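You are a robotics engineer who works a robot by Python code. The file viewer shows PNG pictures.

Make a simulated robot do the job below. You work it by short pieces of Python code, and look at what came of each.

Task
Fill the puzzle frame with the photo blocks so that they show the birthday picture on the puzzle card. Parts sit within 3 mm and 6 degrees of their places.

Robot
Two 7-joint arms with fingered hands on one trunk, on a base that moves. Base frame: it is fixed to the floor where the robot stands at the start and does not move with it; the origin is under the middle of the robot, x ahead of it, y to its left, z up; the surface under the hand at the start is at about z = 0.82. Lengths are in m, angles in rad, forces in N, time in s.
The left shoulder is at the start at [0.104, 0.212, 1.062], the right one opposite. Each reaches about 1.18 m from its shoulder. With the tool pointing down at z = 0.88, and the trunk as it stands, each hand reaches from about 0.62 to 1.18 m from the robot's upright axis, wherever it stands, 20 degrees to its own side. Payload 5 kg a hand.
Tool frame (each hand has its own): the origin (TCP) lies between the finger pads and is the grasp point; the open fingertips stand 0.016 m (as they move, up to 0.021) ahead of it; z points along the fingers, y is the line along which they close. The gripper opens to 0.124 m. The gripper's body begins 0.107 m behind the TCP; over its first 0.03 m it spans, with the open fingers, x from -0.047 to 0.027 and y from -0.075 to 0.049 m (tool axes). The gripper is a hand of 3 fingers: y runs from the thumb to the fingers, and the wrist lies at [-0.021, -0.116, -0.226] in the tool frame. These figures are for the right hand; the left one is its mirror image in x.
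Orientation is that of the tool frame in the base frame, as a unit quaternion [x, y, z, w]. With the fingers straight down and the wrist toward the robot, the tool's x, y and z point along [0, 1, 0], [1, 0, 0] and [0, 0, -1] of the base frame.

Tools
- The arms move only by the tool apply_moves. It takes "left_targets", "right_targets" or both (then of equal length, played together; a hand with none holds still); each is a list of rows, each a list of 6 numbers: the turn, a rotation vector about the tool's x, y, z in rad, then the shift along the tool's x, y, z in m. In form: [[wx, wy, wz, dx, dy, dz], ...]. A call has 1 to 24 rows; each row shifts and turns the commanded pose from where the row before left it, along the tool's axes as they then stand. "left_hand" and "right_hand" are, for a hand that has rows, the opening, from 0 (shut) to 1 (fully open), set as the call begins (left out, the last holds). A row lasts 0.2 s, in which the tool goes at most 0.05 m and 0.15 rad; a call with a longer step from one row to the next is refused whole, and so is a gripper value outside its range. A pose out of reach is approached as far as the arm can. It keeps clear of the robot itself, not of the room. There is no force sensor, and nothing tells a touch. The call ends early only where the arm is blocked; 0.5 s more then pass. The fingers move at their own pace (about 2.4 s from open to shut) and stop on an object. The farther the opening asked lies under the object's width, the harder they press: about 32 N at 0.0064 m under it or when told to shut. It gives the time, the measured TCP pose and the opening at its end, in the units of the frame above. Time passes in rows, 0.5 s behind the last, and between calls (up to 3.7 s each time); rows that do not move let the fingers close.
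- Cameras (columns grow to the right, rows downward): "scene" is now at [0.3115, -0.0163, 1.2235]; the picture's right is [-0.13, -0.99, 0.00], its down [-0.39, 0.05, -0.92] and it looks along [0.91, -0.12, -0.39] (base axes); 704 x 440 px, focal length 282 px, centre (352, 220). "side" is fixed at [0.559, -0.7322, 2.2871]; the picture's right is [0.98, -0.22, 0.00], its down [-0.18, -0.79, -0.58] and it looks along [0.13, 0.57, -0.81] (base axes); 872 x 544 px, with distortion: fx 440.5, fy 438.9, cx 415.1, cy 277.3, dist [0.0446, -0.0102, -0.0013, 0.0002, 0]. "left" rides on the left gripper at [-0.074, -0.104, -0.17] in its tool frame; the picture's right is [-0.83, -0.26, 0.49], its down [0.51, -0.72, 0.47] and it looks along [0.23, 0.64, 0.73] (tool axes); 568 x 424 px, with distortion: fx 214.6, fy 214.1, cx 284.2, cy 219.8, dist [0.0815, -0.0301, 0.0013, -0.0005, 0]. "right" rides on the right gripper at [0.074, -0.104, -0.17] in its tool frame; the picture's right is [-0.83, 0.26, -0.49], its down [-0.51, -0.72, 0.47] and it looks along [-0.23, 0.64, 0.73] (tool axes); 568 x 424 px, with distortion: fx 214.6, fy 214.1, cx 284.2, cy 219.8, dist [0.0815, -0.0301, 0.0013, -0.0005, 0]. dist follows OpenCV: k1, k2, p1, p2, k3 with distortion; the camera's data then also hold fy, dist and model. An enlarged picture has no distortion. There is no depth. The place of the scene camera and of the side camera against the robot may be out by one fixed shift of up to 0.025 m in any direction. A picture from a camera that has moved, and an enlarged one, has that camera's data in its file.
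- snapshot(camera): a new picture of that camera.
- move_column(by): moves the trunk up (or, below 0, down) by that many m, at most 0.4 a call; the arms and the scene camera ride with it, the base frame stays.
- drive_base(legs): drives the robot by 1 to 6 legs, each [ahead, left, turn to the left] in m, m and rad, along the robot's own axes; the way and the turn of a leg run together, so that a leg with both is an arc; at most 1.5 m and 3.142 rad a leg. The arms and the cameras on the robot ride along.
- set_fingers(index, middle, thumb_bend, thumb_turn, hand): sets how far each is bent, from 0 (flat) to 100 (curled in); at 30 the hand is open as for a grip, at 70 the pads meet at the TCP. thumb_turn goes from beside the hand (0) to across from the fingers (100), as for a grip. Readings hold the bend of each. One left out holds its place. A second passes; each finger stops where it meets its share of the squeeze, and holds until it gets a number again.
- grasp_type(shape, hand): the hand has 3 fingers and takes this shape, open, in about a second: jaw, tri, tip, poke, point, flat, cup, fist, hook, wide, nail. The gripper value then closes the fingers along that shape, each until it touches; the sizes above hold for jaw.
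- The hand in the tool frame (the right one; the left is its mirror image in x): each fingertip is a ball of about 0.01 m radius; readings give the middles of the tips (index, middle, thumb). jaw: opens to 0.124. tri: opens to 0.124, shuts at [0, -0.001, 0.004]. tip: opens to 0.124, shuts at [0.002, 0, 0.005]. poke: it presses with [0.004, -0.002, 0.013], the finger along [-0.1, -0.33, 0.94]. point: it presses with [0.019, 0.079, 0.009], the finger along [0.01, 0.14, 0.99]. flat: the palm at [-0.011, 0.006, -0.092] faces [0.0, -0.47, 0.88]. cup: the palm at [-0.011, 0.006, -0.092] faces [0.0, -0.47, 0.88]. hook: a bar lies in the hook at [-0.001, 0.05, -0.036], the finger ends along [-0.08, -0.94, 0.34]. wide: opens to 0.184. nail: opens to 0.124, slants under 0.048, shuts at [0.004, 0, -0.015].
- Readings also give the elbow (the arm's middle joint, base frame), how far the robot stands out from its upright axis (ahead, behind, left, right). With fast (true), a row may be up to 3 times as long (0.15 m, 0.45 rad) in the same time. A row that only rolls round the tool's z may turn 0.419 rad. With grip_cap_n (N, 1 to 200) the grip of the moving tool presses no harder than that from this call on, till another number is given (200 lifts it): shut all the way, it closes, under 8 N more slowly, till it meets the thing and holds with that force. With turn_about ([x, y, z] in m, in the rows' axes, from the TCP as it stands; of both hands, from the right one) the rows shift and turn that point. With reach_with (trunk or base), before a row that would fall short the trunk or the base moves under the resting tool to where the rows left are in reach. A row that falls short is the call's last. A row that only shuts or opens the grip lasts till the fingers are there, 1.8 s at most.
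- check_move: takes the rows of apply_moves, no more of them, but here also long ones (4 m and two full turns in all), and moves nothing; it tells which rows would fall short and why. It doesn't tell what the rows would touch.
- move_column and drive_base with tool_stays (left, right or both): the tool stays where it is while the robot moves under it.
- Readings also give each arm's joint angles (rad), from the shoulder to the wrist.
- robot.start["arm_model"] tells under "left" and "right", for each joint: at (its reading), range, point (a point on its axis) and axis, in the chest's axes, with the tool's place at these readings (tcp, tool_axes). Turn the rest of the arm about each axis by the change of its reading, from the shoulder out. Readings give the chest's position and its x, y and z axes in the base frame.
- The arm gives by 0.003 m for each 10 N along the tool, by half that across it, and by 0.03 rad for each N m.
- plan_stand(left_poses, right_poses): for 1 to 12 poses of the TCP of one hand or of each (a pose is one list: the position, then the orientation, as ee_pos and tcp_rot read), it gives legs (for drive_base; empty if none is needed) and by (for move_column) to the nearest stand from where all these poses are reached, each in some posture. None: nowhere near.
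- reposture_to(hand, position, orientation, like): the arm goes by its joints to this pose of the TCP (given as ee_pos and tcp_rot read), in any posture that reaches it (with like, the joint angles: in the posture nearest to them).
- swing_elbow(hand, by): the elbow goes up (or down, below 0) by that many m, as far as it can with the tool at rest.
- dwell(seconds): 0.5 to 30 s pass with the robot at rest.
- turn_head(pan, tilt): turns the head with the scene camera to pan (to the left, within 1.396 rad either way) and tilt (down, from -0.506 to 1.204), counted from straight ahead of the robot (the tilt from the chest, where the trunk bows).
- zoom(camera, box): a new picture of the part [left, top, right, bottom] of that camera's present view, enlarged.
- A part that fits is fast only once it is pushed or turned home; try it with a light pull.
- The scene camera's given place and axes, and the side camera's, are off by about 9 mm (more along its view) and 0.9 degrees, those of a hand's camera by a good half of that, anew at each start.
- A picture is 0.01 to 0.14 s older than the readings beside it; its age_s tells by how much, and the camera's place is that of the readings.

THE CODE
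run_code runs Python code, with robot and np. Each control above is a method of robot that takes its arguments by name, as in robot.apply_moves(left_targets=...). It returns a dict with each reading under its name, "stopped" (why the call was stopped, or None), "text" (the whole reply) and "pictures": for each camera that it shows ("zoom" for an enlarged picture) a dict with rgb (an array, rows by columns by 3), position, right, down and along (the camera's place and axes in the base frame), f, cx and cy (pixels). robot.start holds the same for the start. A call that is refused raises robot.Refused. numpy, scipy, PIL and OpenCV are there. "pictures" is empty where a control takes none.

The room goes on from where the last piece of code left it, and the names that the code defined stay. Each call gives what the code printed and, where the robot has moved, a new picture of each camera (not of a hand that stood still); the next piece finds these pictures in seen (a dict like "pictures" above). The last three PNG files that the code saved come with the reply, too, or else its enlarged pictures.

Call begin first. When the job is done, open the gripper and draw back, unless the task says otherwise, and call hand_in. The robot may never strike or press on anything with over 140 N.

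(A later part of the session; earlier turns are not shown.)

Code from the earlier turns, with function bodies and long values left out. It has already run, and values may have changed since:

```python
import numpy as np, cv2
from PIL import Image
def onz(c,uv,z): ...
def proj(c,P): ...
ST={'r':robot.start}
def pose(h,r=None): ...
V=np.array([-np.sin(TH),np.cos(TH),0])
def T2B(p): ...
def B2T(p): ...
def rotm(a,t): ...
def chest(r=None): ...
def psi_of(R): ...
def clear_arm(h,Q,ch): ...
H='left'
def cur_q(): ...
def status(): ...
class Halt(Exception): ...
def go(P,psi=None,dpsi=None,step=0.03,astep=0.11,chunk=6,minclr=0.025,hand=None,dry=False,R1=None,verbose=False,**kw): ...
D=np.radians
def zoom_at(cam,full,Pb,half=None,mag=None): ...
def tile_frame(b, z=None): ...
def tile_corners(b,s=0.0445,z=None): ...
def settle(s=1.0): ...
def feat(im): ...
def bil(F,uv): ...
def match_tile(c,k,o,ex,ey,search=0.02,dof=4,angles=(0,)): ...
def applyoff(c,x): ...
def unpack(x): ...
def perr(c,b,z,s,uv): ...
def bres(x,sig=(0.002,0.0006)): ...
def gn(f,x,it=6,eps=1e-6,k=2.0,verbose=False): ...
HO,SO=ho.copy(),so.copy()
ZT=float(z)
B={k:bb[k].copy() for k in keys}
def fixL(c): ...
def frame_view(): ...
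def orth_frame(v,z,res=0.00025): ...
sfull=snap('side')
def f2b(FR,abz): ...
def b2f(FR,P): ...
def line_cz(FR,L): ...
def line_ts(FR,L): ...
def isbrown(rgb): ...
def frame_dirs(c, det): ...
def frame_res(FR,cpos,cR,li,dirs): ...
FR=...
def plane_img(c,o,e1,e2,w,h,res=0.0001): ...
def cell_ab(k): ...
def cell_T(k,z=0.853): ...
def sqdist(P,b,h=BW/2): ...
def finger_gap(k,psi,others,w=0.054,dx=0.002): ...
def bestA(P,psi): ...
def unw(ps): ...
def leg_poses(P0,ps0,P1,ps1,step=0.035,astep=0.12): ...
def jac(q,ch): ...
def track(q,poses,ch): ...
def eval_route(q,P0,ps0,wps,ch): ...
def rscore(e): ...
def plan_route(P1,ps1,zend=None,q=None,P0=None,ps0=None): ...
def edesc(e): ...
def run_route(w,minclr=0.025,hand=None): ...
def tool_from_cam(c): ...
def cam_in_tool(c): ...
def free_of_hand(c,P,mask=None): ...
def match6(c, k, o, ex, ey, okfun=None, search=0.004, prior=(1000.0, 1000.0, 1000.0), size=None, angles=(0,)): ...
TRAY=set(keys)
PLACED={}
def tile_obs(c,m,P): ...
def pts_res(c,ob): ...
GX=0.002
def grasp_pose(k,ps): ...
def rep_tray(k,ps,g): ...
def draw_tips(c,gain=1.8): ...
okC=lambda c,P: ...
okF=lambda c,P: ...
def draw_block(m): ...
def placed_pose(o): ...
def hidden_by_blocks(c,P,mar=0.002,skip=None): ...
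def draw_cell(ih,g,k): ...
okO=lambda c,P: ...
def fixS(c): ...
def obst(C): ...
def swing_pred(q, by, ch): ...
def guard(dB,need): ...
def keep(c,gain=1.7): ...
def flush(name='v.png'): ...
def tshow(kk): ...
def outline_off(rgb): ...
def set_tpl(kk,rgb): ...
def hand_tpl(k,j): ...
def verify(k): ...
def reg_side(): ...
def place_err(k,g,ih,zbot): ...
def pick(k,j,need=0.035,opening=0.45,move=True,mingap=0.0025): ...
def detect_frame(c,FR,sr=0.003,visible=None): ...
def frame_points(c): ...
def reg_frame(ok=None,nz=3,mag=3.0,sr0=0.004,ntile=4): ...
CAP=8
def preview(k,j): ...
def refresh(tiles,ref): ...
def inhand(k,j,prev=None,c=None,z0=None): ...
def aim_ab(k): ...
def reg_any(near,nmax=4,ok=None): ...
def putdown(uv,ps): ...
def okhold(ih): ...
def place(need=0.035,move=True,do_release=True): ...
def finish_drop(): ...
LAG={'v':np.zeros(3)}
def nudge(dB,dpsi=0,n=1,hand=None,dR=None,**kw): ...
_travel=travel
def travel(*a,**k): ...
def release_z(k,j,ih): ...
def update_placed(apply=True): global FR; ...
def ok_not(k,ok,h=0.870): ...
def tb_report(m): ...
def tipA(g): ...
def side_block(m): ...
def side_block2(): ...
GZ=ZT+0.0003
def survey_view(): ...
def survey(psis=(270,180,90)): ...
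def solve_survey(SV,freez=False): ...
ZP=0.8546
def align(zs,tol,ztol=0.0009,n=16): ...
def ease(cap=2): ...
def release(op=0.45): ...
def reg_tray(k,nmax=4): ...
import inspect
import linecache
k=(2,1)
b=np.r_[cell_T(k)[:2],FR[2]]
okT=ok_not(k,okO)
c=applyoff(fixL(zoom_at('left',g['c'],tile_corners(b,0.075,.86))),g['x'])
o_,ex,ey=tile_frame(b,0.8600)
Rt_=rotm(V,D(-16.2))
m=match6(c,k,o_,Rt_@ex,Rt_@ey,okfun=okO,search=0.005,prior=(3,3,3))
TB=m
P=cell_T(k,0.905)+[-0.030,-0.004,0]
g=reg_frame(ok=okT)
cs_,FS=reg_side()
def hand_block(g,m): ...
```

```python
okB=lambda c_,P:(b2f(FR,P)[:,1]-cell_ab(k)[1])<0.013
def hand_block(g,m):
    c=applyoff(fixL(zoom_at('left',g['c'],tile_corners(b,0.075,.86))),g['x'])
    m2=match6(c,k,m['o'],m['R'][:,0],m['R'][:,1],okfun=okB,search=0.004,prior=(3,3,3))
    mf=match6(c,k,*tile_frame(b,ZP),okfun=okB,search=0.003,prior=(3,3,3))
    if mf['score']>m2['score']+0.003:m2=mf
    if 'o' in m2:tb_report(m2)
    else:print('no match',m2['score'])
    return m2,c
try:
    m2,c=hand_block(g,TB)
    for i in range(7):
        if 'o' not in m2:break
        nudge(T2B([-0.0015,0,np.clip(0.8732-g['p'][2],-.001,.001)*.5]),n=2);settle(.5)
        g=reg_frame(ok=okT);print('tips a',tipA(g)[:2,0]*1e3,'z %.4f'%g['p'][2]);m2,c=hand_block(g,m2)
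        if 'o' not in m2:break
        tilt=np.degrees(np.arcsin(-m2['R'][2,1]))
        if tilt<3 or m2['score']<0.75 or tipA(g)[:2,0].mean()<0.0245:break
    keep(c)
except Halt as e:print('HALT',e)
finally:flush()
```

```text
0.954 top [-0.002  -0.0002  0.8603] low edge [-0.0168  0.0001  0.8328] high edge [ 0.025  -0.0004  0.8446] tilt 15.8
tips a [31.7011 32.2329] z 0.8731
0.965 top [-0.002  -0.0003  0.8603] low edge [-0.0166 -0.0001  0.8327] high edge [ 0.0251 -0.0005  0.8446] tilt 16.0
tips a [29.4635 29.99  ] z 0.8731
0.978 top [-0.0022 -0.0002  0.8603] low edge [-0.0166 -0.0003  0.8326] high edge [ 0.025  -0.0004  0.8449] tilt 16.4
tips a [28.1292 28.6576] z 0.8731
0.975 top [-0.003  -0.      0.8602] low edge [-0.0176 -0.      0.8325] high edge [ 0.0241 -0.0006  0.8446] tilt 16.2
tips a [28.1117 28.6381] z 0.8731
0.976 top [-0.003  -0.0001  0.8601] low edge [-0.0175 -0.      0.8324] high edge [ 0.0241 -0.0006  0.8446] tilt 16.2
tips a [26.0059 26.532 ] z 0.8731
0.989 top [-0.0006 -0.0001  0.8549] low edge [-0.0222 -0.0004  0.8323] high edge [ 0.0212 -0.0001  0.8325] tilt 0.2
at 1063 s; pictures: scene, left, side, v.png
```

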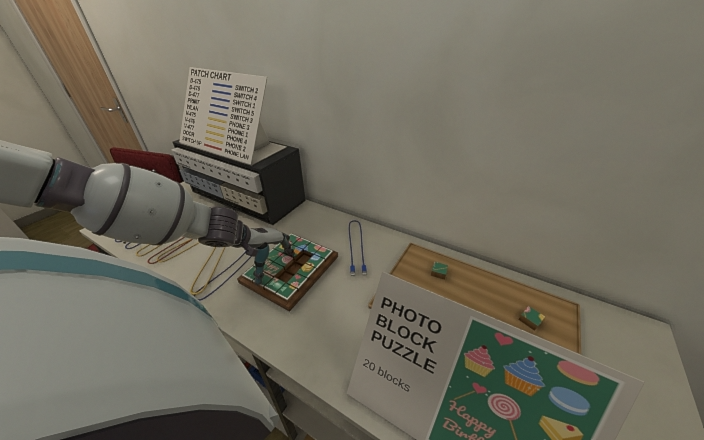

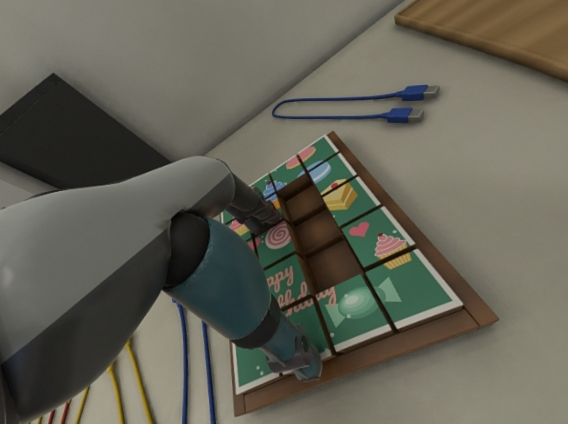

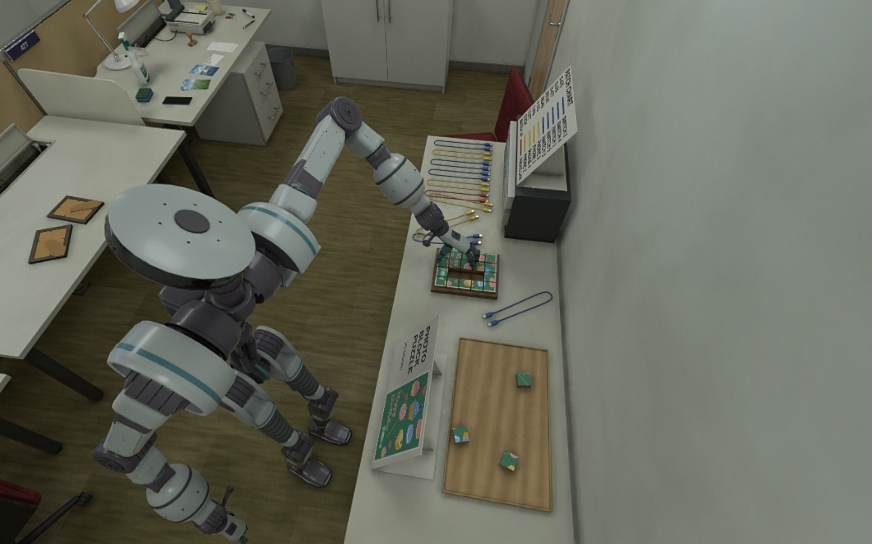

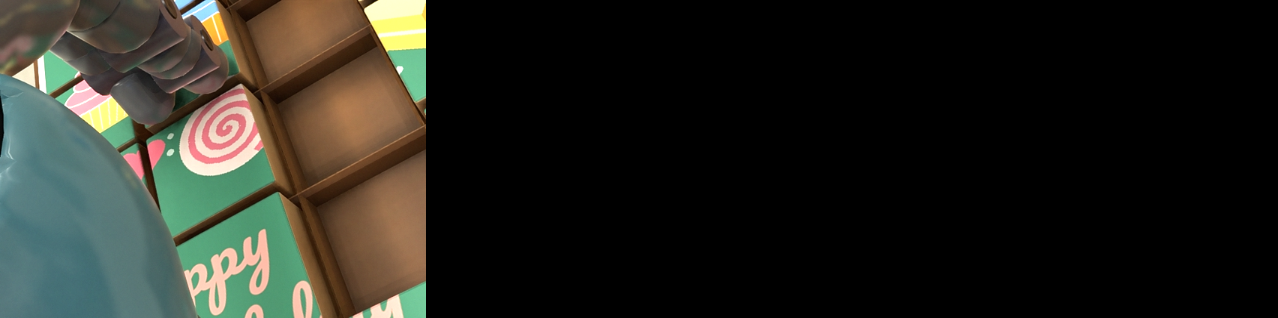

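```python
try:
    nudge(T2B([0.002,0,0.012]),n=2);nudge([0,0,0.03],n=2)
    go(cell_T(k,0.955),0.0,hand=0.45);settle(1.0);LAG['v']=np.zeros(3)
    vv,c=verify(k);keep(c)
    PLACED[k]=np.array([*vv['F'][:2],np.radians(vv['w'][2]),ZP])
    c=update_placed();keep(c)
finally:flush()
for k_,j_ in (((2,2),0),((1,2),2),((1,2),3),((3,2),1),((3,2),0),((3,2),2)):preview(k_,j_)
print(TRAY,{o:B[o] for o in TRAY})
```

```text
edges 43/77 med 0.05 n0:0.00 tiles 11:0.98 31:0.98 23:0.98 02:0.99 [0.14, 0.04, 0.05, 0.15] sd [0.16 0.18 0.14]
   placed (2, 1) score 0.984 vis 0.91 off [-0.4   0.13] z 0.8554 rot [-0.21 -0.3   0.12]
side: frame shift [ 0.01 -0.05  0.  ] n 89 med 0.11
{(0, 0): '[-0.2  0.1]/[0.1 0.1]', (0, 1): '[-0.1 -0.2]/[-0.1 -0.1]', (0, 2): '[-0.9  0.6]/[-0.2 -0.1]', (0, 3): '[-0.4  0.2]/[-0.2 -0.3]', (1, 0): 'hidden(0.92)', (1, 1): '[ 0.5 -0.7]/[0.3 0.1]', (1, 3): '[-0.1  0.5]/[ 0.1 -0.1]', (2, 0): '[ 0.3 -0.1]/[0.2 0.2]', (2, 1): '[-0.4  0.2]/[0.  0.1]', (2, 3): '[-0.5  0.6]/[-0.2 -0. ]', (3, 0): 'hidden(0.89)', (3, 1): 'hidden(0.88)', (3, 3): '[ 0.1 -0.7]/[0.  0.1]', (4, 0): 'hidden(0.93)', (4, 1): 'hidden(0.92)', (4, 2): 'hidden(0.92)', (4, 3): '[-0.   0.5]/[0.  0.1]'}
PREVIEW (2, 2) -21>0 [(81, (1, 2)), (228, (3, 2))]
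route swing -0.06 arm 0.031 hand 0.077 jm 0.41 dq 0.11 q6 0.55 q4 1.49 n 26 qend [ 1.49  0.53 -1.82  1.49 -2.45  0.87 -1.86] [((0.97, 0.33, 0.95), 0), ((1.02, -0.12, 0.95), -21), ((1.02, -0.12, 0.9), -21)]
   place arm 0.079 hand 0.087 jm 0.38 dq 0.10 q6 0.42 q4 1.59 n 30 qend [ 1.7   1.73 -2.18  1.84 -2.43  0.42 -2.17]
PREVIEW (1, 2) 105>180 [(103, (2, 2)), (219, (3, 2))]
route swing -0.06 arm 0.017 hand 0.031 jm 0.06 dq 0.16 q6 0.55 q4 1.39 n 40 qend [ 1.49  0.31 -1.83  1.39 -1.7   1.84  0.1 ] [((0.83, 0.48, 0.95), 0), ((0.83, 0.48, 0.95), 105), ((0.87, -0.06, 0.95), 105), ((0.87, -0.06, 0.9), 105)]
   place arm 0.055 hand 0.054 jm 0.06 dq 0.06 q6 1.70 q4 1.16 n 25 qend [ 1.43  1.18 -1.77  1.16 -1.34  1.7   0.19]
PREVIEW (1, 2) 195>270 [(98, (2, 2)), (214, (3, 2))]
route swing -0.06 arm 0.053 hand 0.031 jm 0.15 dq 0.26 q6 0.59 q4 1.27 n 47 qend [ 1.45  0.48 -1.73  1.27 -1.11  1.41  1.2 ] [((0.9, 0.4, 0.95), 195), ((0.87, -0.06, 0.95), 195), ((0.87, -0.06, 0.9), 195)]
   place arm 0.067 hand 0.033 jm 0.53 dq 0.08 q6 1.03 q4 1.20 n 25 qend [ 1.31  1.4  -1.72  1.2  -0.69  1.12  1.22]
PREVIEW (3, 2) 7>90 [(218, (1, 2)), (222, (2, 2))]
route swing -0.06 arm 0.052 hand 0.070 jm 0.38 dq 0.13 q6 0.55 q4 1.57 n 21 qend [ 1.51  0.87 -1.85  1.57 -2.48  0.95 -1.6 ] [((0.85, 0.61, 0.96), 7), ((1.07, 0.15, 0.95), 7), ((1.07, 0.15, 0.9), 7)]
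   place arm 0.073 hand 0.070 jm 0.38 dq 0.10 q6 0.94 q4 1.67 n 25 qend [ 1.5   1.51 -1.97  1.93 -2.3   1.47 -0.64]
PREVIEW (3, 2) 277>0 [(196, (2, 2)), (217, (1, 2))]
route swing -0.06 arm 0.067 hand 0.084 jm 0.18 dq 0.17 q6 0.55 q4 1.14 n 61 qend [ 1.47  0.83 -1.77  1.14 -0.89  0.8   1.87] [((0.83, 0.48, 0.95), 0), ((0.83, 0.48, 0.95), 277), ((1.07, 0.15, 0.95), 277), ((1.07, 0.15, 0.9), 277)]
   place arm 0.067 hand 0.084 jm 0.18 dq 0.20 q6 0.42 q4 1.25 n 56 qend [ 1.61  1.8  -2.13  1.93 -2.54  0.42 -2.09]
PREVIEW (3, 2) 97>180 [(201, (2, 2)), (228, (1, 2))]
route swing -0.06 arm 0.069 hand 0.027 jm 0.20 dq 0.16 q6 0.55 q4 1.10 n 35 qend [ 1.53  0.51 -1.87  1.1  -1.9   1.68 -0.52] [((0.83, 0.48, 0.95), 0), ((0.83, 0.48, 0.95), 97), ((1.07, 0.15, 0.95), 97), ((1.07, 0.15, 0.9), 97)]
   place arm 0.069 hand 0.027 jm 0.17 dq 0.10 q6 1.60 q4 1.21 n 28 qend [ 1.52  1.36 -1.92  1.47 -1.34  1.6   0.31]
{(2, 2), (1, 2), (3, 2)} {(2, 2): array([ 1.0232, -0.1173, -0.364 ]), (1, 2): array([ 0.8745, -0.0625, -1.3026]), (3, 2): array([ 1.0701,  0.1481, -1.4483])}
at 1069 s; pictures: scene, left, side, v.png
```

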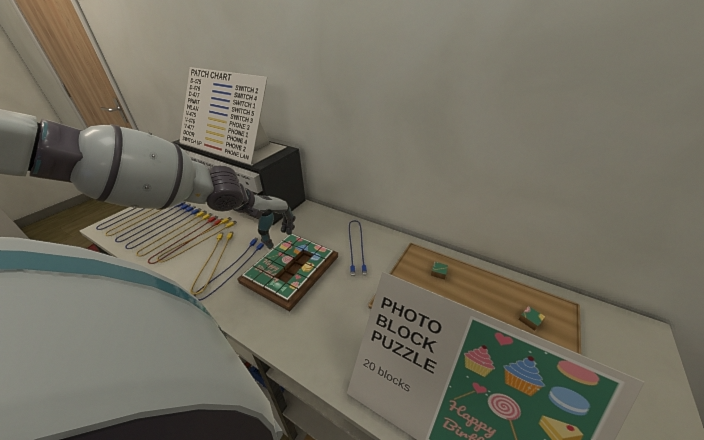

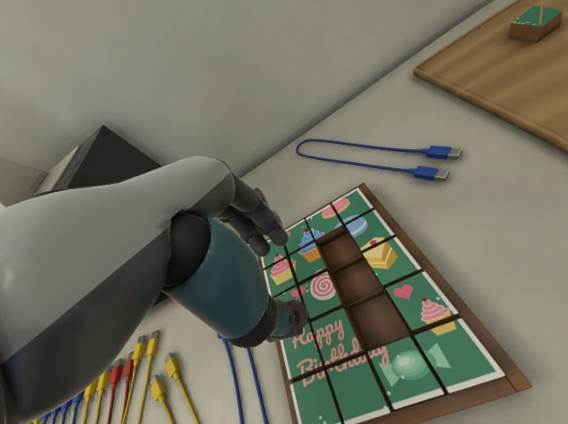

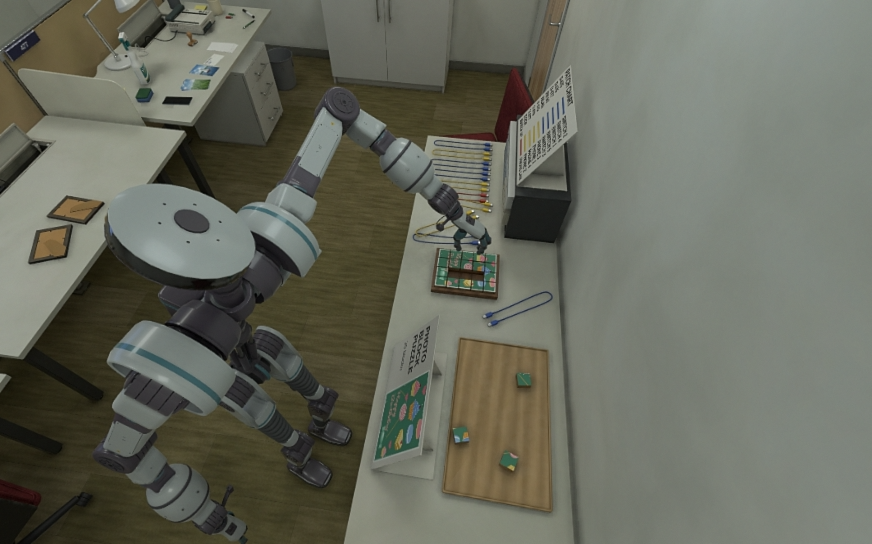

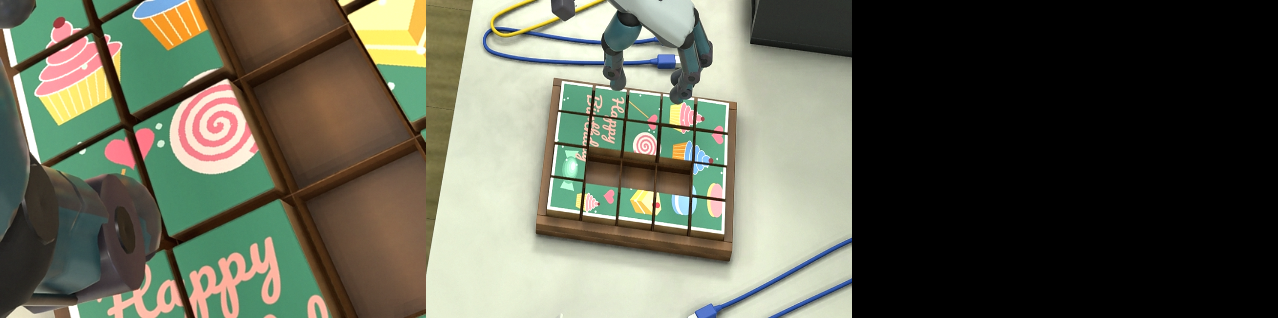

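```python
try:
    pick((2,2),0,need=0.028);place(need=0.028)
except Halt as e:print('HALT',e)
finally: flush()
status()
```

```text
PICK (2, 2) psi -21 gaps [(81, (1, 2)), (228, (3, 2))]
route swing -0.06 arm 0.031 hand 0.077 jm 0.41 dq 0.11 q6 0.55 q4 1.49 n 26 qend [ 1.49  0.53 -1.82  1.49 -2.45  0.88 -1.86] [((0.97, 0.33, 0.95), 0), ((1.02, -0.12, 0.95), -21), ((1.02, -0.12, 0.9), -21)]
  after swing arm 0.030 hand 0.077 jm 0.41 dq 0.12 q6 0.55 q4 1.48 n 26 qend [ 1.47  0.53 -1.81  1.48 -2.45  0.88 -1.87]
22:0.99 rms 0.04 true-read [-0.9  1.4  1.2] to go [  1.1  -0.7 -42.1] rot [-0.13  0.01 -0.02] tgt [ 0.0074 -0.003 ]
22:0.99 rms 0.05 true-read [0.6 1.3 2.2] to go [  0.9   0.7 -20.9] rot [-0.08 -0.03  0.03] tgt [ 0.0036 -0.0084]
22:0.99 rms 0.06 true-read [-0.2  1.7  1.3] to go [ 0.  -1.   1.1] rot [-0.16 -0.02  0.06] tgt [-0.0038 -0.0017]
22:0.99 rms 0.06 true-read [0.3 1.9 0.3] to go [-0.6 -0.2  0.2] rot [-0.17  0.02  0.07] tgt [-0.0067 -0.0017]
t=1084.3 T [ 1.0229 -0.1209  0.8519] psi -20.88 tilt 0.11 q [ 1.47   0.527 -1.787  1.482 -2.452  0.89  -1.885] clr 0.029/0.101 w 0.0564 chest [0.2455 0.0226 1.3705]
inhand 0.989 o [ 1.86 -1.15  0.4 ] rot [ 0.9 -0.5 -0.3] dz size 0.0 tips 1.5 w 39.0
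inhand 0.989 o [ 1.94 -1.04  0.24] rot [ 1.4 -0.1 -0.9] dz size -0.2 tips 0.8 w 40.1
PLACE (2, 2) psi -0
route swing 0 arm 0.076 hand 0.087 jm 0.38 dq 0.10 q6 0.42 q4 1.58 n 30 qend [ 1.65  1.72 -2.13  1.84 -2.44  0.42 -2.15] [((1.02, -0.12, 1.03), -21), ((0.85, 0.56, 1.03), 0), ((0.85, 0.56, 0.9), 0)]
inhand 0.982 o [ 2.15 -1.28  0.32] rot [ 1.2  0.2 -0.6] dz size 0.2 tips 0.9 w 39.4
   release at 0.8385 deep
   off a 2.24 b -2.75 z 0.8734 rot [-0.3 -1.2 -1. ] | edges 2/4 med 0.14 n0:0.00 tiles 23:0.98 13:0.99 33:0.99 03:0.98 [0.02, 0.02, 0.09, 0.05] sd [0.17 0.13 0.33]
   off a -2.24 b 1.29 z 0.8571 rot [ 0.1 -0.2 -0.2] | edges 2/10 med 0.09 n0:0.00 tiles 23:0.98 33:0.99 13:0.99 03:0.98 [0.03, 0.09, 0.04, 0.12] sd [0.18 0.1  0.32]
   off a -0.24 b 0.01 z 0.8579 rot [ 0.1 -0.2 -0.2] | edges 4/9 med 0.08 n0:0.00 tiles 23:0.99 13:0.99 33:0.99 03:0.98 [0.04, 0.02, 0.11, 0.12] sd [0.17 0.1  0.3 ]
inhand 0.986 o [ 2.15 -1.36  0.27] rot [ 1.4  0.  -0.7] dz size -0.3 tips 1.1 w 39.4
   off a 0.03 b 1.73 z 0.8451 rot [ 0.2 -0.4 -0.3] | edges 0/10 med 0.09 n0:0.00 tiles 33:0.99 23:0.99 13:0.99 03:0.98 [0.06, 0.02, 0.04, 0.15] sd [0.18 0.08 0.31]
   off a 0.13 b -0.43 z 0.8451 rot [ 0.1 -0.4 -0.3] | edges 0/10 med 0.14 n0:0.00 tiles 33:0.99 23:0.99 13:0.99 03:0.98 [0.06, 0.05, 0.04, 0.15] sd [0.18 0.09 0.29]
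inhand 0.985 o [ 2.17 -1.45  0.29] rot [ 1.4  0.1 -0.8] dz size -0.4 tips 1.3 w 39.4
   off a -0.41 b 0.15 z 0.8389 rot [ 0.2 -0.4 -0.4] | edges 0/10 med 0.07 n0:0.00 tiles 23:0.99 33:0.99 13:0.99 03:0.98 [0.06, 0.07, 0.04, 0.15] sd [0.18 0.08 0.29]
t=1107.4 T [0.8487 0.5553 0.8608] psi -0.75 tilt 1.09 q [ 1.623  1.73  -2.103  1.854 -2.463  0.4   -2.135] clr 0.152/0.222 w 0.0394 chest [0.2477 0.023  1.3692]
   edges 3/18 med 0.15 n0:0.00 tiles 23:0.97 13:0.99 33:0.99 03:0.98 [0.01, 0.06, 0.12, 0.16] sd [0.24 0.18 0.3 ]
   placed (2, 2) score 0.989 vis 0.87 off [0.23 0.42] z 0.8546 rot [-0.62  0.01 -0.49]
t=1112.3 T [0.8492 0.5556 0.9575] psi -1.16 tilt 1.45 q [ 1.625  1.834 -1.916  1.95  -2.164  0.55  -2.45 ] clr 0.250/0.221 w 0.055 chest [0.2428 0.0245 1.3731]
at 1112 s; pictures: scene, left, side, v.png
```

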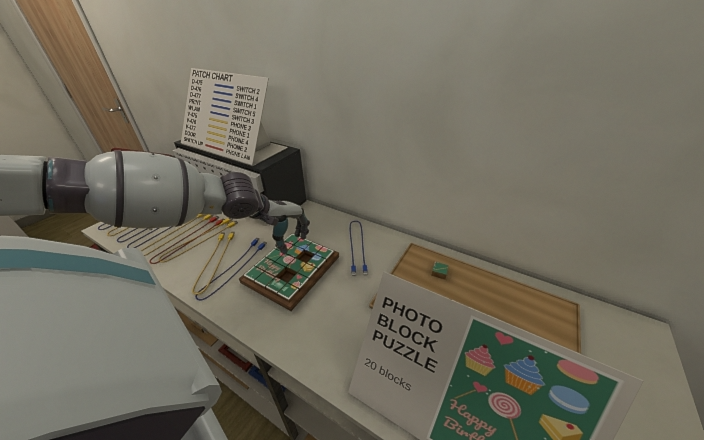

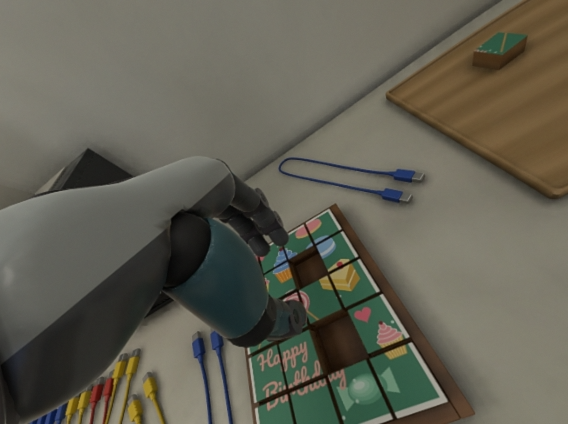

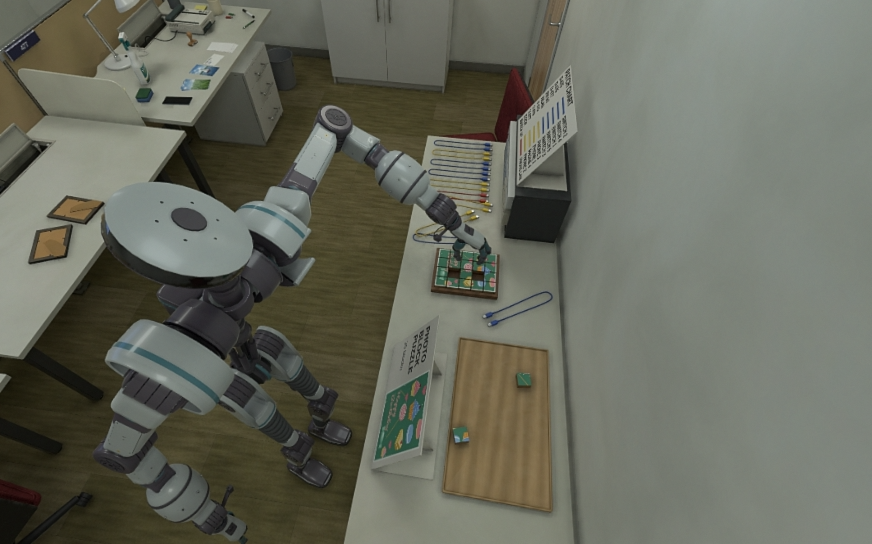

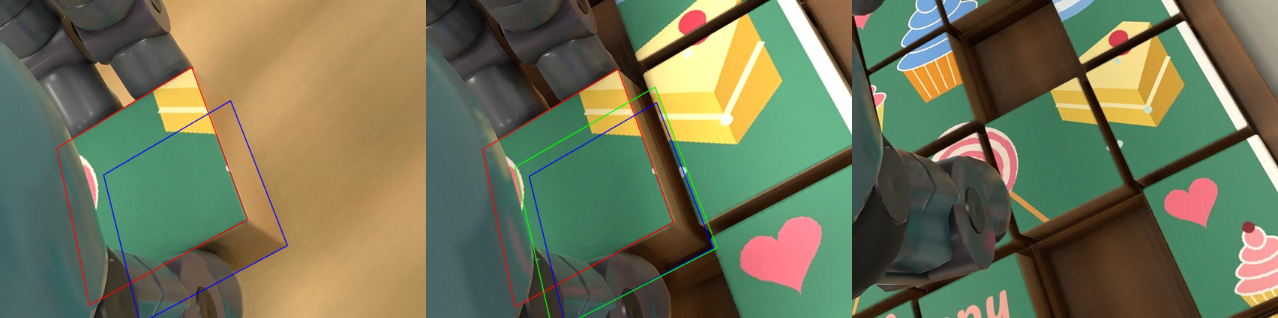

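```python
settle(1.0);status()
print(CAP,GZ)
```

```text
t=1113.3 T [0.8493 0.5556 0.9575] psi -1.16 tilt 1.45 q [ 1.625  1.834 -1.916  1.95  -2.164  0.55  -2.45 ] clr 0.250/0.221 w 0.055 chest [0.2428 0.0245 1.3731]
8 0.8523572617505095
at 1113 s; pictures: scene, side
```

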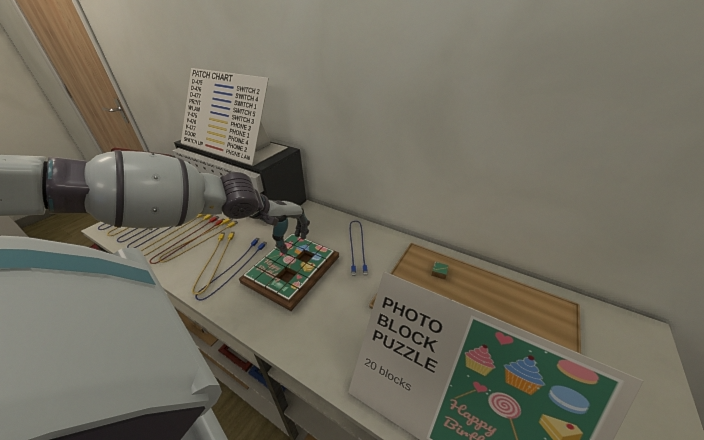

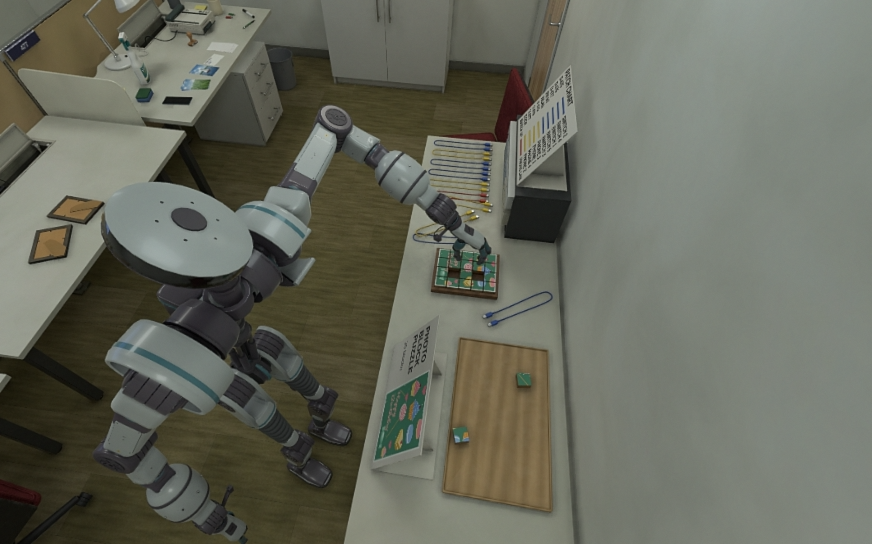

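```python
r=ST['r'];print({k_:v for k_,v in r.items() if 'chest' in k_ or 'elbow' in k_ or 'stands' in k_})
print(r['text'][:1800])
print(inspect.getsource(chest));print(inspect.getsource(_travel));print(GX)
for k_,j_ in (((1,2),2),((1,2),3),((3,2),1)):preview(k_,j_)
```

```text
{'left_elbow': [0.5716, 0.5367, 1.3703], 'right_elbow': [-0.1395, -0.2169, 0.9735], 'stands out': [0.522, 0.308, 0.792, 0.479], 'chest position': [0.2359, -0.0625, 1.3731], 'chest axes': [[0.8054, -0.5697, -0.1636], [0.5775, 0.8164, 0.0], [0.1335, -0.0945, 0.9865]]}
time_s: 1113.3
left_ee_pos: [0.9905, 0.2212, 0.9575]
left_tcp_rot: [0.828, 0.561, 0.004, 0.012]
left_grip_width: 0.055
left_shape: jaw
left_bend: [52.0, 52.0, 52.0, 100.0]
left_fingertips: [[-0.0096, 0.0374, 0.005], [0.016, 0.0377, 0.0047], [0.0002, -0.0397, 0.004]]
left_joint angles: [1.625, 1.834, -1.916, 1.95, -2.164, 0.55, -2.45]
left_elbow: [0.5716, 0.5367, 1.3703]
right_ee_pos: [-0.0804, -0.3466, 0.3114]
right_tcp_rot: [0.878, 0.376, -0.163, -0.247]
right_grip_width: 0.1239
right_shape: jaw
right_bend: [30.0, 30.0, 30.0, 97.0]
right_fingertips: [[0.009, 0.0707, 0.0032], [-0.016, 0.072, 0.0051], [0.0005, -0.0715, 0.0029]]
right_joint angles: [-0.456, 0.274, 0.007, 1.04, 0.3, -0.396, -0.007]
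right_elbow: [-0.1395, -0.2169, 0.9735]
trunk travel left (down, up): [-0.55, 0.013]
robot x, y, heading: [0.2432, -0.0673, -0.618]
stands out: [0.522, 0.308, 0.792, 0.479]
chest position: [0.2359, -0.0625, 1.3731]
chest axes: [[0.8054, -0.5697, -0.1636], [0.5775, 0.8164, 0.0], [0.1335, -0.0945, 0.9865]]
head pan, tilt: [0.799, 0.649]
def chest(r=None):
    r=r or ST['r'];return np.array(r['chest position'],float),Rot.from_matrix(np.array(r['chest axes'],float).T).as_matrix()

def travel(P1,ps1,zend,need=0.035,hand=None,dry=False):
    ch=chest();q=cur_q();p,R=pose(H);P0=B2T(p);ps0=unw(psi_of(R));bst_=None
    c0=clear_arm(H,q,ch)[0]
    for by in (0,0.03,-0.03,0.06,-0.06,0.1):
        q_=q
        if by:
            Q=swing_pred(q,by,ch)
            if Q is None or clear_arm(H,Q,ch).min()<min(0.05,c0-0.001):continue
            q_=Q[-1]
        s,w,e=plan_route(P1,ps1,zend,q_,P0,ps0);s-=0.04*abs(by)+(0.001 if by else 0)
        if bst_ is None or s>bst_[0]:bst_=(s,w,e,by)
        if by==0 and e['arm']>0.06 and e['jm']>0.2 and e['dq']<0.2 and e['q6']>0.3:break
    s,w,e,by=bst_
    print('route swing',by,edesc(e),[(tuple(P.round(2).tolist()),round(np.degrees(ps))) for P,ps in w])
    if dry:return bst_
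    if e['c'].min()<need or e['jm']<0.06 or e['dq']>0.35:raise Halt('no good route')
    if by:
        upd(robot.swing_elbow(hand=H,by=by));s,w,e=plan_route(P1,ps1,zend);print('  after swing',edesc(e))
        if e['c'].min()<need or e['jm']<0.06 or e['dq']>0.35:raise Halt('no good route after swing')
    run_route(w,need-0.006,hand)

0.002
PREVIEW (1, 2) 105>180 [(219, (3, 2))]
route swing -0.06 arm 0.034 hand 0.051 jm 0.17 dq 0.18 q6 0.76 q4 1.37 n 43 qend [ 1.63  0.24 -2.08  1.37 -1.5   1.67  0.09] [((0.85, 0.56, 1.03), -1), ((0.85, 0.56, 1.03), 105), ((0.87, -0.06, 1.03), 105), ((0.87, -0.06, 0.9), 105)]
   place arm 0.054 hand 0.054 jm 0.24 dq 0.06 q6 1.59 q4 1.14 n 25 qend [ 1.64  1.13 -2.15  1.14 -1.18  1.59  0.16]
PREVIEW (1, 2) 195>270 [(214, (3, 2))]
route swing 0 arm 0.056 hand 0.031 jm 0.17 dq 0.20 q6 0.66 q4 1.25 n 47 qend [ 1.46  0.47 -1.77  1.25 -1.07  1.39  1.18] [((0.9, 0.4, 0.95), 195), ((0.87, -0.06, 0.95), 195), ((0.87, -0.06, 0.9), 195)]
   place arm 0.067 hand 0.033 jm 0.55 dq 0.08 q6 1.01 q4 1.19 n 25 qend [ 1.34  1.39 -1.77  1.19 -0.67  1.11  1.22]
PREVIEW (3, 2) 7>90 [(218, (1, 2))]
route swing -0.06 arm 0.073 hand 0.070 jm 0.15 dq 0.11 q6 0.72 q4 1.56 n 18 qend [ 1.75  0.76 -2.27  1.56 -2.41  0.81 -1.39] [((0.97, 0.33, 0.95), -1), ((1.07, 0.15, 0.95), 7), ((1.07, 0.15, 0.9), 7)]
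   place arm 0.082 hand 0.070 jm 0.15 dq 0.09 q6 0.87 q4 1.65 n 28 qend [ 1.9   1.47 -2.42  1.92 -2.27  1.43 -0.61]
at 1113 s; pictures: none, as the robot has not moved
```

```python
k=(1,2)
c=applyoff(zoom_at('side',fixS(sfull),tile_corners(B[k]),mag=6),SO)
im=np.clip(c['rgb']*1.5,0,255).astype(np.uint8).copy()
for j,col in ((2,(255,0,0)),(3,(0,0,255))):
    ps=unw(B[k][2]+j*np.pi/2);pg,Rg=grasp_pose(k,ps)
    for t in ([-.0085,.0374,.0185],[.016,.0377,.0185],[0,-.0395,.018]):
        P=pg+Rg@np.array(t);print(j,B2T(P));uv=proj(c,[P])[0];cv2.circle(im,tuple(uv.astype(int)),4,col,1)
for u_ in (0.83,0.84,0.85):
    uv=proj(c,T2B([[u_,-0.14,0.834],[u_,-0.11,0.834]]));cv2.line(im,tuple(uv[0].astype(int)),tuple(uv[1].astype(int)),(0,255,0),1)
Image.fromarray(im).save('v.png')
for o in sorted(TRAY):
    c=applyoff(zoom_at('side',fixS(sfull),tile_corners(B[o]),mag=6),SO);m=match6(c,o,*tile_frame(B[o]),search=0.008,prior=(.05,.05,.05))
    T=B2T(onz(c,m['uv'][:1],ZT)[0]);print(o,round(m['score'],3),((T[:2]-B[o][:2])*1e3).round(2))
```

```text
2 [ 0.8747 -0.0237  0.8339]
2 [ 0.851  -0.0299  0.8339]
2 [ 0.8869 -0.1001  0.8344]
3 [ 0.8357 -0.0623  0.8339]
3 [ 0.8419 -0.086   0.8339]
3 [ 0.9121 -0.0501  0.8344]
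(1, 2) 0.988 [-0.02  0.08]
(3, 2) 0.952 [0.05 0.07]
at 1113 s; pictures: v.png
```

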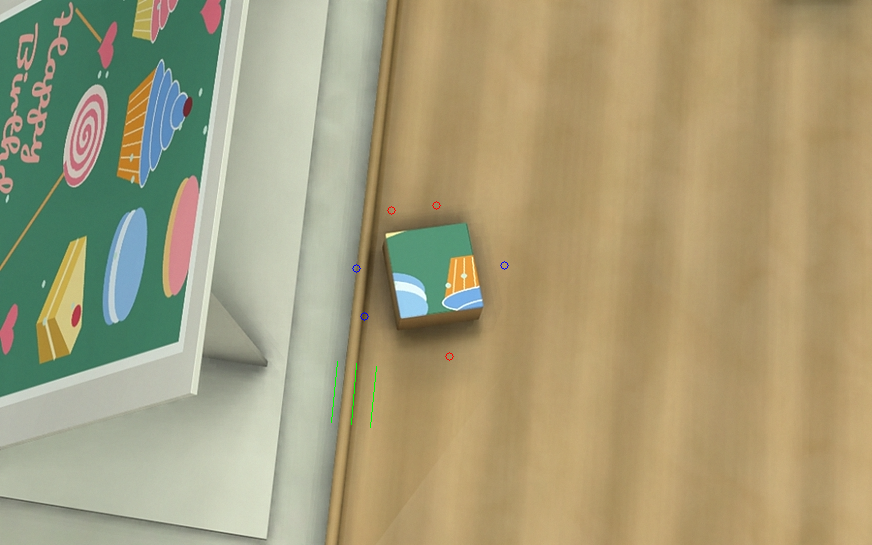

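```python
GX=0.0
BIAS={(1,2):np.array([0,-0.00025]),(3,2):np.array([-0.00025,0])}
_aim=aim_ab if '_aim' not in globals() else _aim
def aim_ab(k): return _aim(k)+BIAS.get(k,0)
try:
    pick((1,2),2,need=0.028);place(need=0.028,do_release=False)
except Halt as e:print('HALT',e)
finally: flush()
status()
```

```text
PICK (1, 2) psi 105 gaps [(219, (3, 2))]
route swing -0.06 arm 0.034 hand 0.051 jm 0.17 dq 0.18 q6 0.76 q4 1.37 n 43 qend [ 1.63  0.24 -2.08  1.37 -1.5   1.67  0.09] [((0.85, 0.56, 1.03), -1), ((0.85, 0.56, 1.03), 105), ((0.87, -0.06, 1.03), 105), ((0.87, -0.06, 0.9), 105)]
  after swing arm 0.034 hand 0.051 jm 0.15 dq 0.18 q6 0.75 q4 1.38 n 43 qend [ 1.62  0.25 -2.06  1.38 -1.52  1.69  0.1 ]
12:0.99 32:0.98 rms 0.05 true-read [0.7 1.5 1.4] to go [ -1.1  -0.2 -45.7] rot [-0.11 -0.17 -0.16] tgt [ 0.007  -0.0116]
12:0.99 32:0.97 rms 0.07 true-read [0.7 2.  0.7] to go [ -0.    0.9 -21.3] rot [-0.03 -0.17  0.32] tgt [ 0.0119 -0.0147]
12:0.99 32:0.97 rms 0.05 true-read [-0.4  1.2  0.2] to go [ 0.4 -0.3  0.9] rot [-0.13 -0.15  0.32] tgt [-0.004  -0.0088]
12:0.99 32:0.97 rms 0.05 true-read [1.5 2.  1.6] to go [-0.4 -0.9 -0. ] rot [-0.12 -0.12  0.34] tgt [ 0.0046 -0.0153]
t=1134.2 T [ 0.8734 -0.0636  0.8508] psi 104.98 tilt 0.23 q [ 1.679  0.225 -2.14   1.386 -1.454  1.63   0.093] clr 0.032/0.050 w 0.055 chest [0.2448 0.024  1.3711]
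inhand 0.988 o [ 0.56 -0.9   0.28] rot [ 0.1 -0.2 -0. ] dz size 0.0 tips -0.2 w 39.2
inhand 0.991 o [ 0.55 -0.92  0.28] rot [ 0.  -0.3 -0. ] dz size -0.1 tips -0.2 w 39.2
PLACE (1, 2) psi 180
route swing 0 arm 0.053 hand 0.052 jm 0.29 dq 0.06 q6 1.57 q4 1.16 n 25 qend [ 1.71  1.12 -2.24  1.16 -1.15  1.57  0.15] [((0.87, -0.06, 0.95), 105), ((0.97, 0.33, 0.95), 142), ((0.89, 0.56, 0.95), 180), ((0.89, 0.56, 0.9), 180)]
inhand 0.989 o [ 0.49 -0.99  0.32] rot [-0.1 -0.3  0.1] dz size 0.0 tips -0.1 w 39.2
   release at 0.8516 next to a neighbour
   off a -2.34 b -0.44 z 0.8725 rot [-0.1 -0.   0.1] | edges 0/35 med 0.01 n0:0.00 tiles 11:0.99 21:0.98 01:0.99 10:0.98 [0.18, 0.06, 0.06, 0.09] sd [0.16 0.1  0.2 ]
   off a 0.62 b 0.89 z 0.8583 rot [-0.1 -0.   0.1] | edges 0/37 med 0.02 n0:0.00 tiles 11:0.98 21:0.98 01:0.99 10:0.98 [0.2, 0.07, 0.06, 0.09] sd [0.15 0.08 0.19]
inhand 0.990 o [ 0.48 -1.    0.32] rot [-0.1 -0.4  0.1] dz size -0.0 tips -0.1 w 39.2
   off a 0.38 b 1.15 z 0.8517 rot [-0.2  0.   0.1] | edges 0/36 med 0.01 n0:0.00 tiles 01:0.99 11:0.99 21:0.98 10:0.98 [0.07, 0.2, 0.06, 0.08] sd [0.14 0.07 0.17]
   off a 0.10 b -0.21 z 0.8515 rot [-0.2  0.   0.1] | edges 0/36 med 0.01 n0:0.00 tiles 01:0.99 21:0.98 11:0.98 10:0.99 [0.08, 0.04, 0.24, 0.09] sd [0.14 0.07 0.17]
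inhand 0.990 o [ 0.47 -1.    0.31] rot [-0.  -0.4  0.1] dz size -0.1 tips -0.1 w 39.2
t=1152.2 T [0.8938 0.5559 0.8741] psi 179.82 tilt 0.11 q [ 1.688  1.152 -2.162  1.175 -1.19   1.614  0.166] clr 0.140/0.140 w 0.0392 chest [0.2446 0.0235 1.3727]
t=1152.2 T [0.8938 0.5559 0.8741] psi 179.82 tilt 0.11 q [ 1.688  1.152 -2.162  1.175 -1.19   1.614  0.166] clr 0.140/0.140 w 0.0392 chest [0.2446 0.0235 1.3727]
at 1152 s; pictures: scene, left, side, v.png
```

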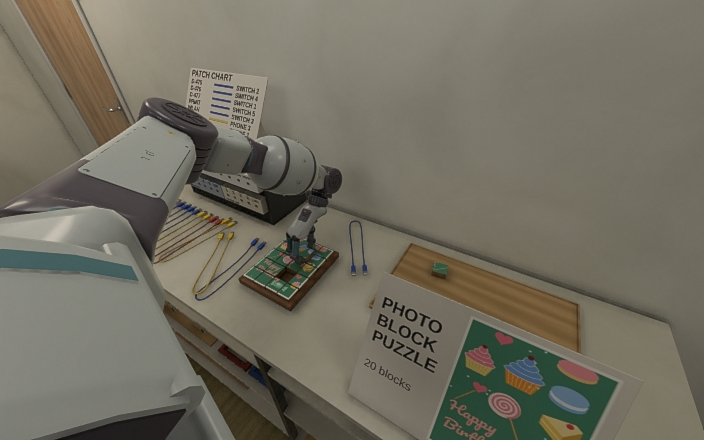

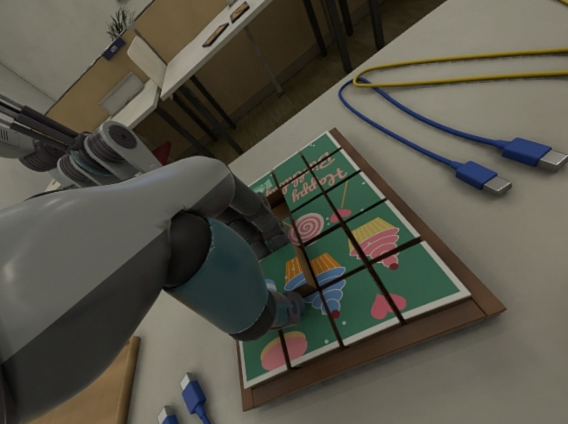

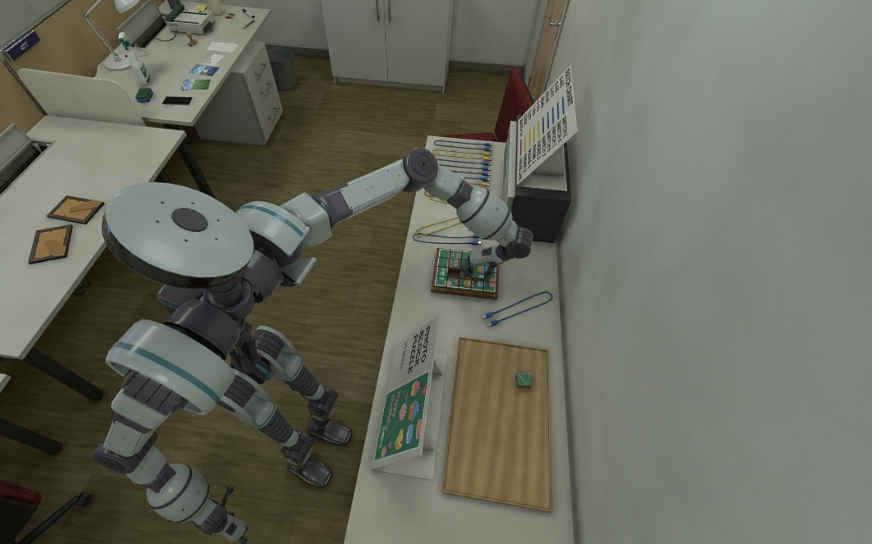

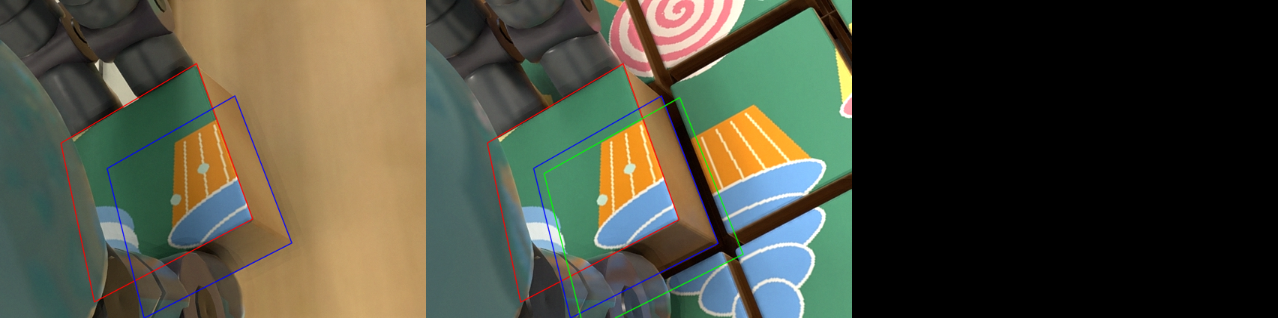

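```python
try:
    ease(4);g=align(0.8515,0.00045)
    release(0.42)
except Halt as e:print('HALT',e)
finally: flush()
status()
```

```text
eased: w 0.0395 [[-0.0089, 0.0291, 0.0049], [0.0164, 0.0293, 0.0048], [-0.0004, -0.0318, 0.0031]]
inhand 0.990 o [ 0.83 -0.84  0.45] rot [ 1.8 -1.4  0.1] dz size -0.0 tips 0.6 w 39.5
   off a 0.63 b -0.21 z 0.8513 rot [-1.2  1.8  0.1] | edges 0/35 med 0.02 n0:0.00 tiles 01:0.99 11:0.98 21:0.98 10:0.98 [0.07, 0.23, 0.06, 0.1] sd [0.14 0.07 0.17]
   off a 0.84 b -0.30 z 0.8515 rot [ 0.2 -0.1  0.1] | edges 0/34 med 0.01 n0:0.00 tiles 11:0.98 21:0.98 01:0.99 10:0.98 [0.18, 0.13, 0.07, 0.07] sd [0.16 0.08 0.29]
   off a -0.04 b 0.33 z 0.8512 rot [ 0.1 -0.1  0.1] | edges 0/33 med 0.01 n0:0.00 tiles 21:0.98 01:0.99 11:0.98 10:0.98 [0.06, 0.08, 0.28, 0.08] sd [0.16 0.08 0.29]
inhand 0.990 o [ 0.85 -0.83  0.46] rot [ 1.8 -1.3  0.1] dz size 0.1 tips 0.6 w 39.5
   edges 0/55 med 0.06 n0:0.00 tiles 22:0.98 02:0.98 11:0.98 21:0.98 [0.06, 0.03, 0.1, 0.11] sd [0.2  0.21 0.18]
   placed (1, 2) score 0.986 vis 1.00 off [ 0.23 -0.15] z 0.8541 rot [ 0.39 -0.72  0.16]
t=1160.9 T [0.8937 0.5565 0.9684] psi 179.80 tilt 2.39 q [ 1.845  1.218 -2.145  1.248 -1.206  1.794  0.199] clr 0.132/0.144 w 0.0553 chest [0.2438 0.0239 1.3729]
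at 1161 s; pictures: scene, left, side, v.png
```

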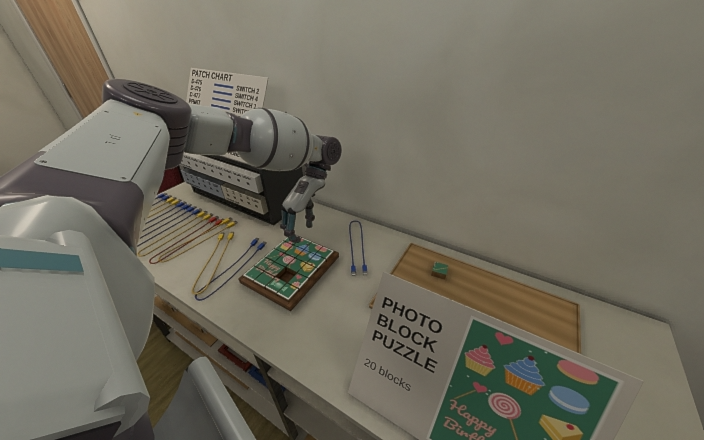

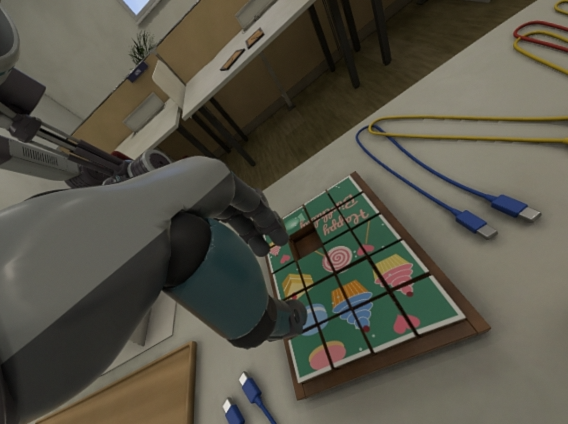

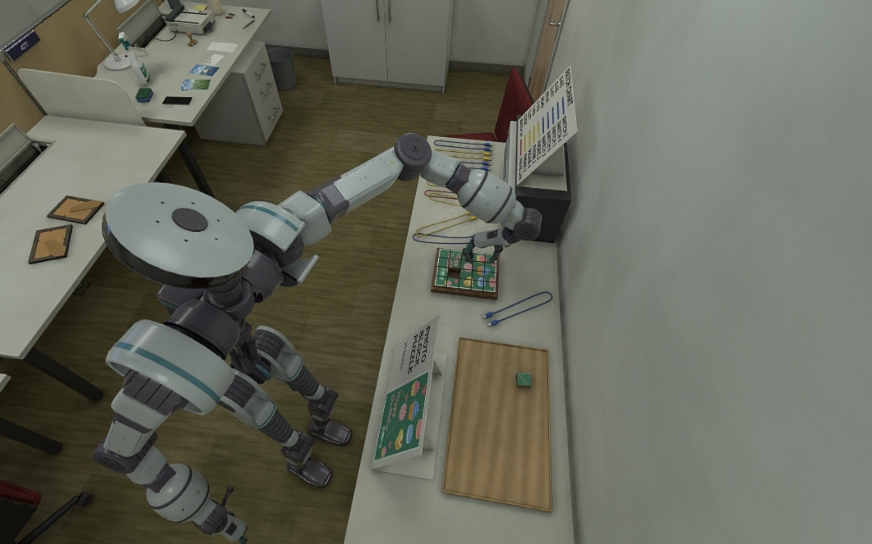

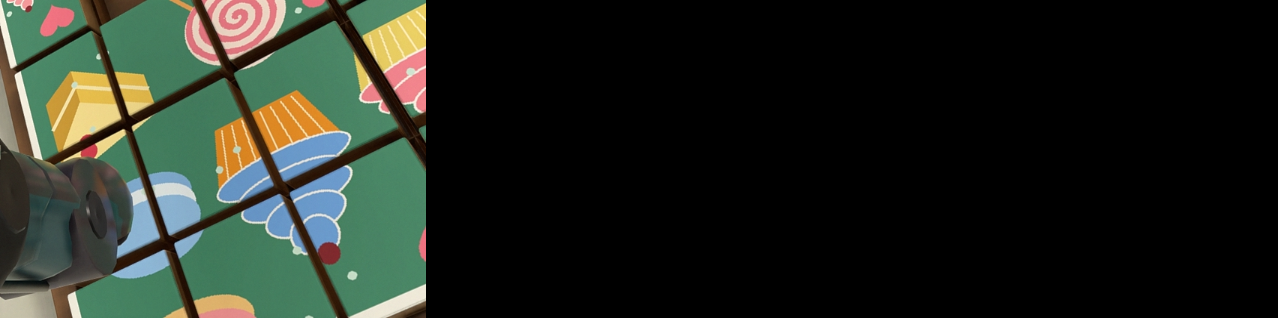

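```python
preview((3,2),1)
for by in (-0.04,-0.08):
    Q=swing_pred(cur_q(),by,chest());print(by,None if Q is None else (Q[-1].round(2),clear_arm(H,Q,chest()).min()))
print([j_['range'] for j_ in robot.start['arm_model']['left']['joints']] if 'joints' in robot.start['arm_model']['left'] else robot.start['arm_model']['left'].keys())
```

```text
PREVIEW (3, 2) 7>90 []
route swing 0 arm 0.074 hand 0.070 jm 0.24 dq 0.10 q6 0.80 q4 1.32 n 30 qend [ 1.77  0.75 -2.3   1.56 -2.41  0.8  -1.37] [((0.97, 0.33, 0.95), 93), ((1.07, 0.15, 0.95), 7), ((1.07, 0.15, 0.9), 7)]
   place arm 0.082 hand 0.070 jm 0.10 dq 0.09 q6 0.85 q4 1.65 n 28 qend [ 1.95  1.47 -2.47  1.93 -2.27  1.43 -0.61]
-0.04 None
-0.08 None
dict_keys(['at', 'range', 'point', 'axis', 'slides', 'tcp', 'tool_axes'])
at 1161 s; pictures: none, as the robot has not moved
```

```python
try:
    go([0.90,0.52,0.97],D(90),dpsi=D(90)-unw(psi_of(pose(H)[1])),minclr=0.05);settle(.5);LAG['v']=np.zeros(3)
except Halt as e:print('HALT',e)
status()
for by in (-0.03,-0.06,-0.09,-0.12):
    Q=swing_pred(cur_q(),by,chest());print(by,None if Q is None else (Q[-1].round(2),clear_arm(H,Q,chest()).min()))
print(robot.start['arm_model']['left']['range'])
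```

```text
t=1166.0 T [0.8987 0.5193 0.9708] psi 89.87 tilt 0.11 q [ 1.937  1.389 -2.175  1.845 -2.126  1.621 -0.77 ] clr 0.154/0.203 w 0.0553 chest [0.244  0.0239 1.3725]
-0.03 (array([ 1.53,  1.42, -1.71,  1.85, -2.18,  1.69, -0.81]), np.float64(0.1533424112799727))
-0.06 (array([ 1.07,  1.41, -1.2 ,  1.85, -2.24,  1.75, -0.86]), np.float64(0.1530142997237077))
-0.09 (array([ 0.75,  1.37, -0.82,  1.85, -2.3 ,  1.81, -0.91]), np.float64(0.15274048097636506))
-0.12 (array([ 0.54,  1.31, -0.56,  1.85, -2.37,  1.86, -0.97]), np.float64(0.1525047551099402))
[[-1.15192, 2.96706], [-0.40143, 2.56563], [-2.56563, 2.56563], [0.03491, 2.51327], [-2.86234, 2.86234], [-2.00713, 2.00713], [-3.00197, 3.00197]]
at 1166 s; pictures: scene, left, side
```

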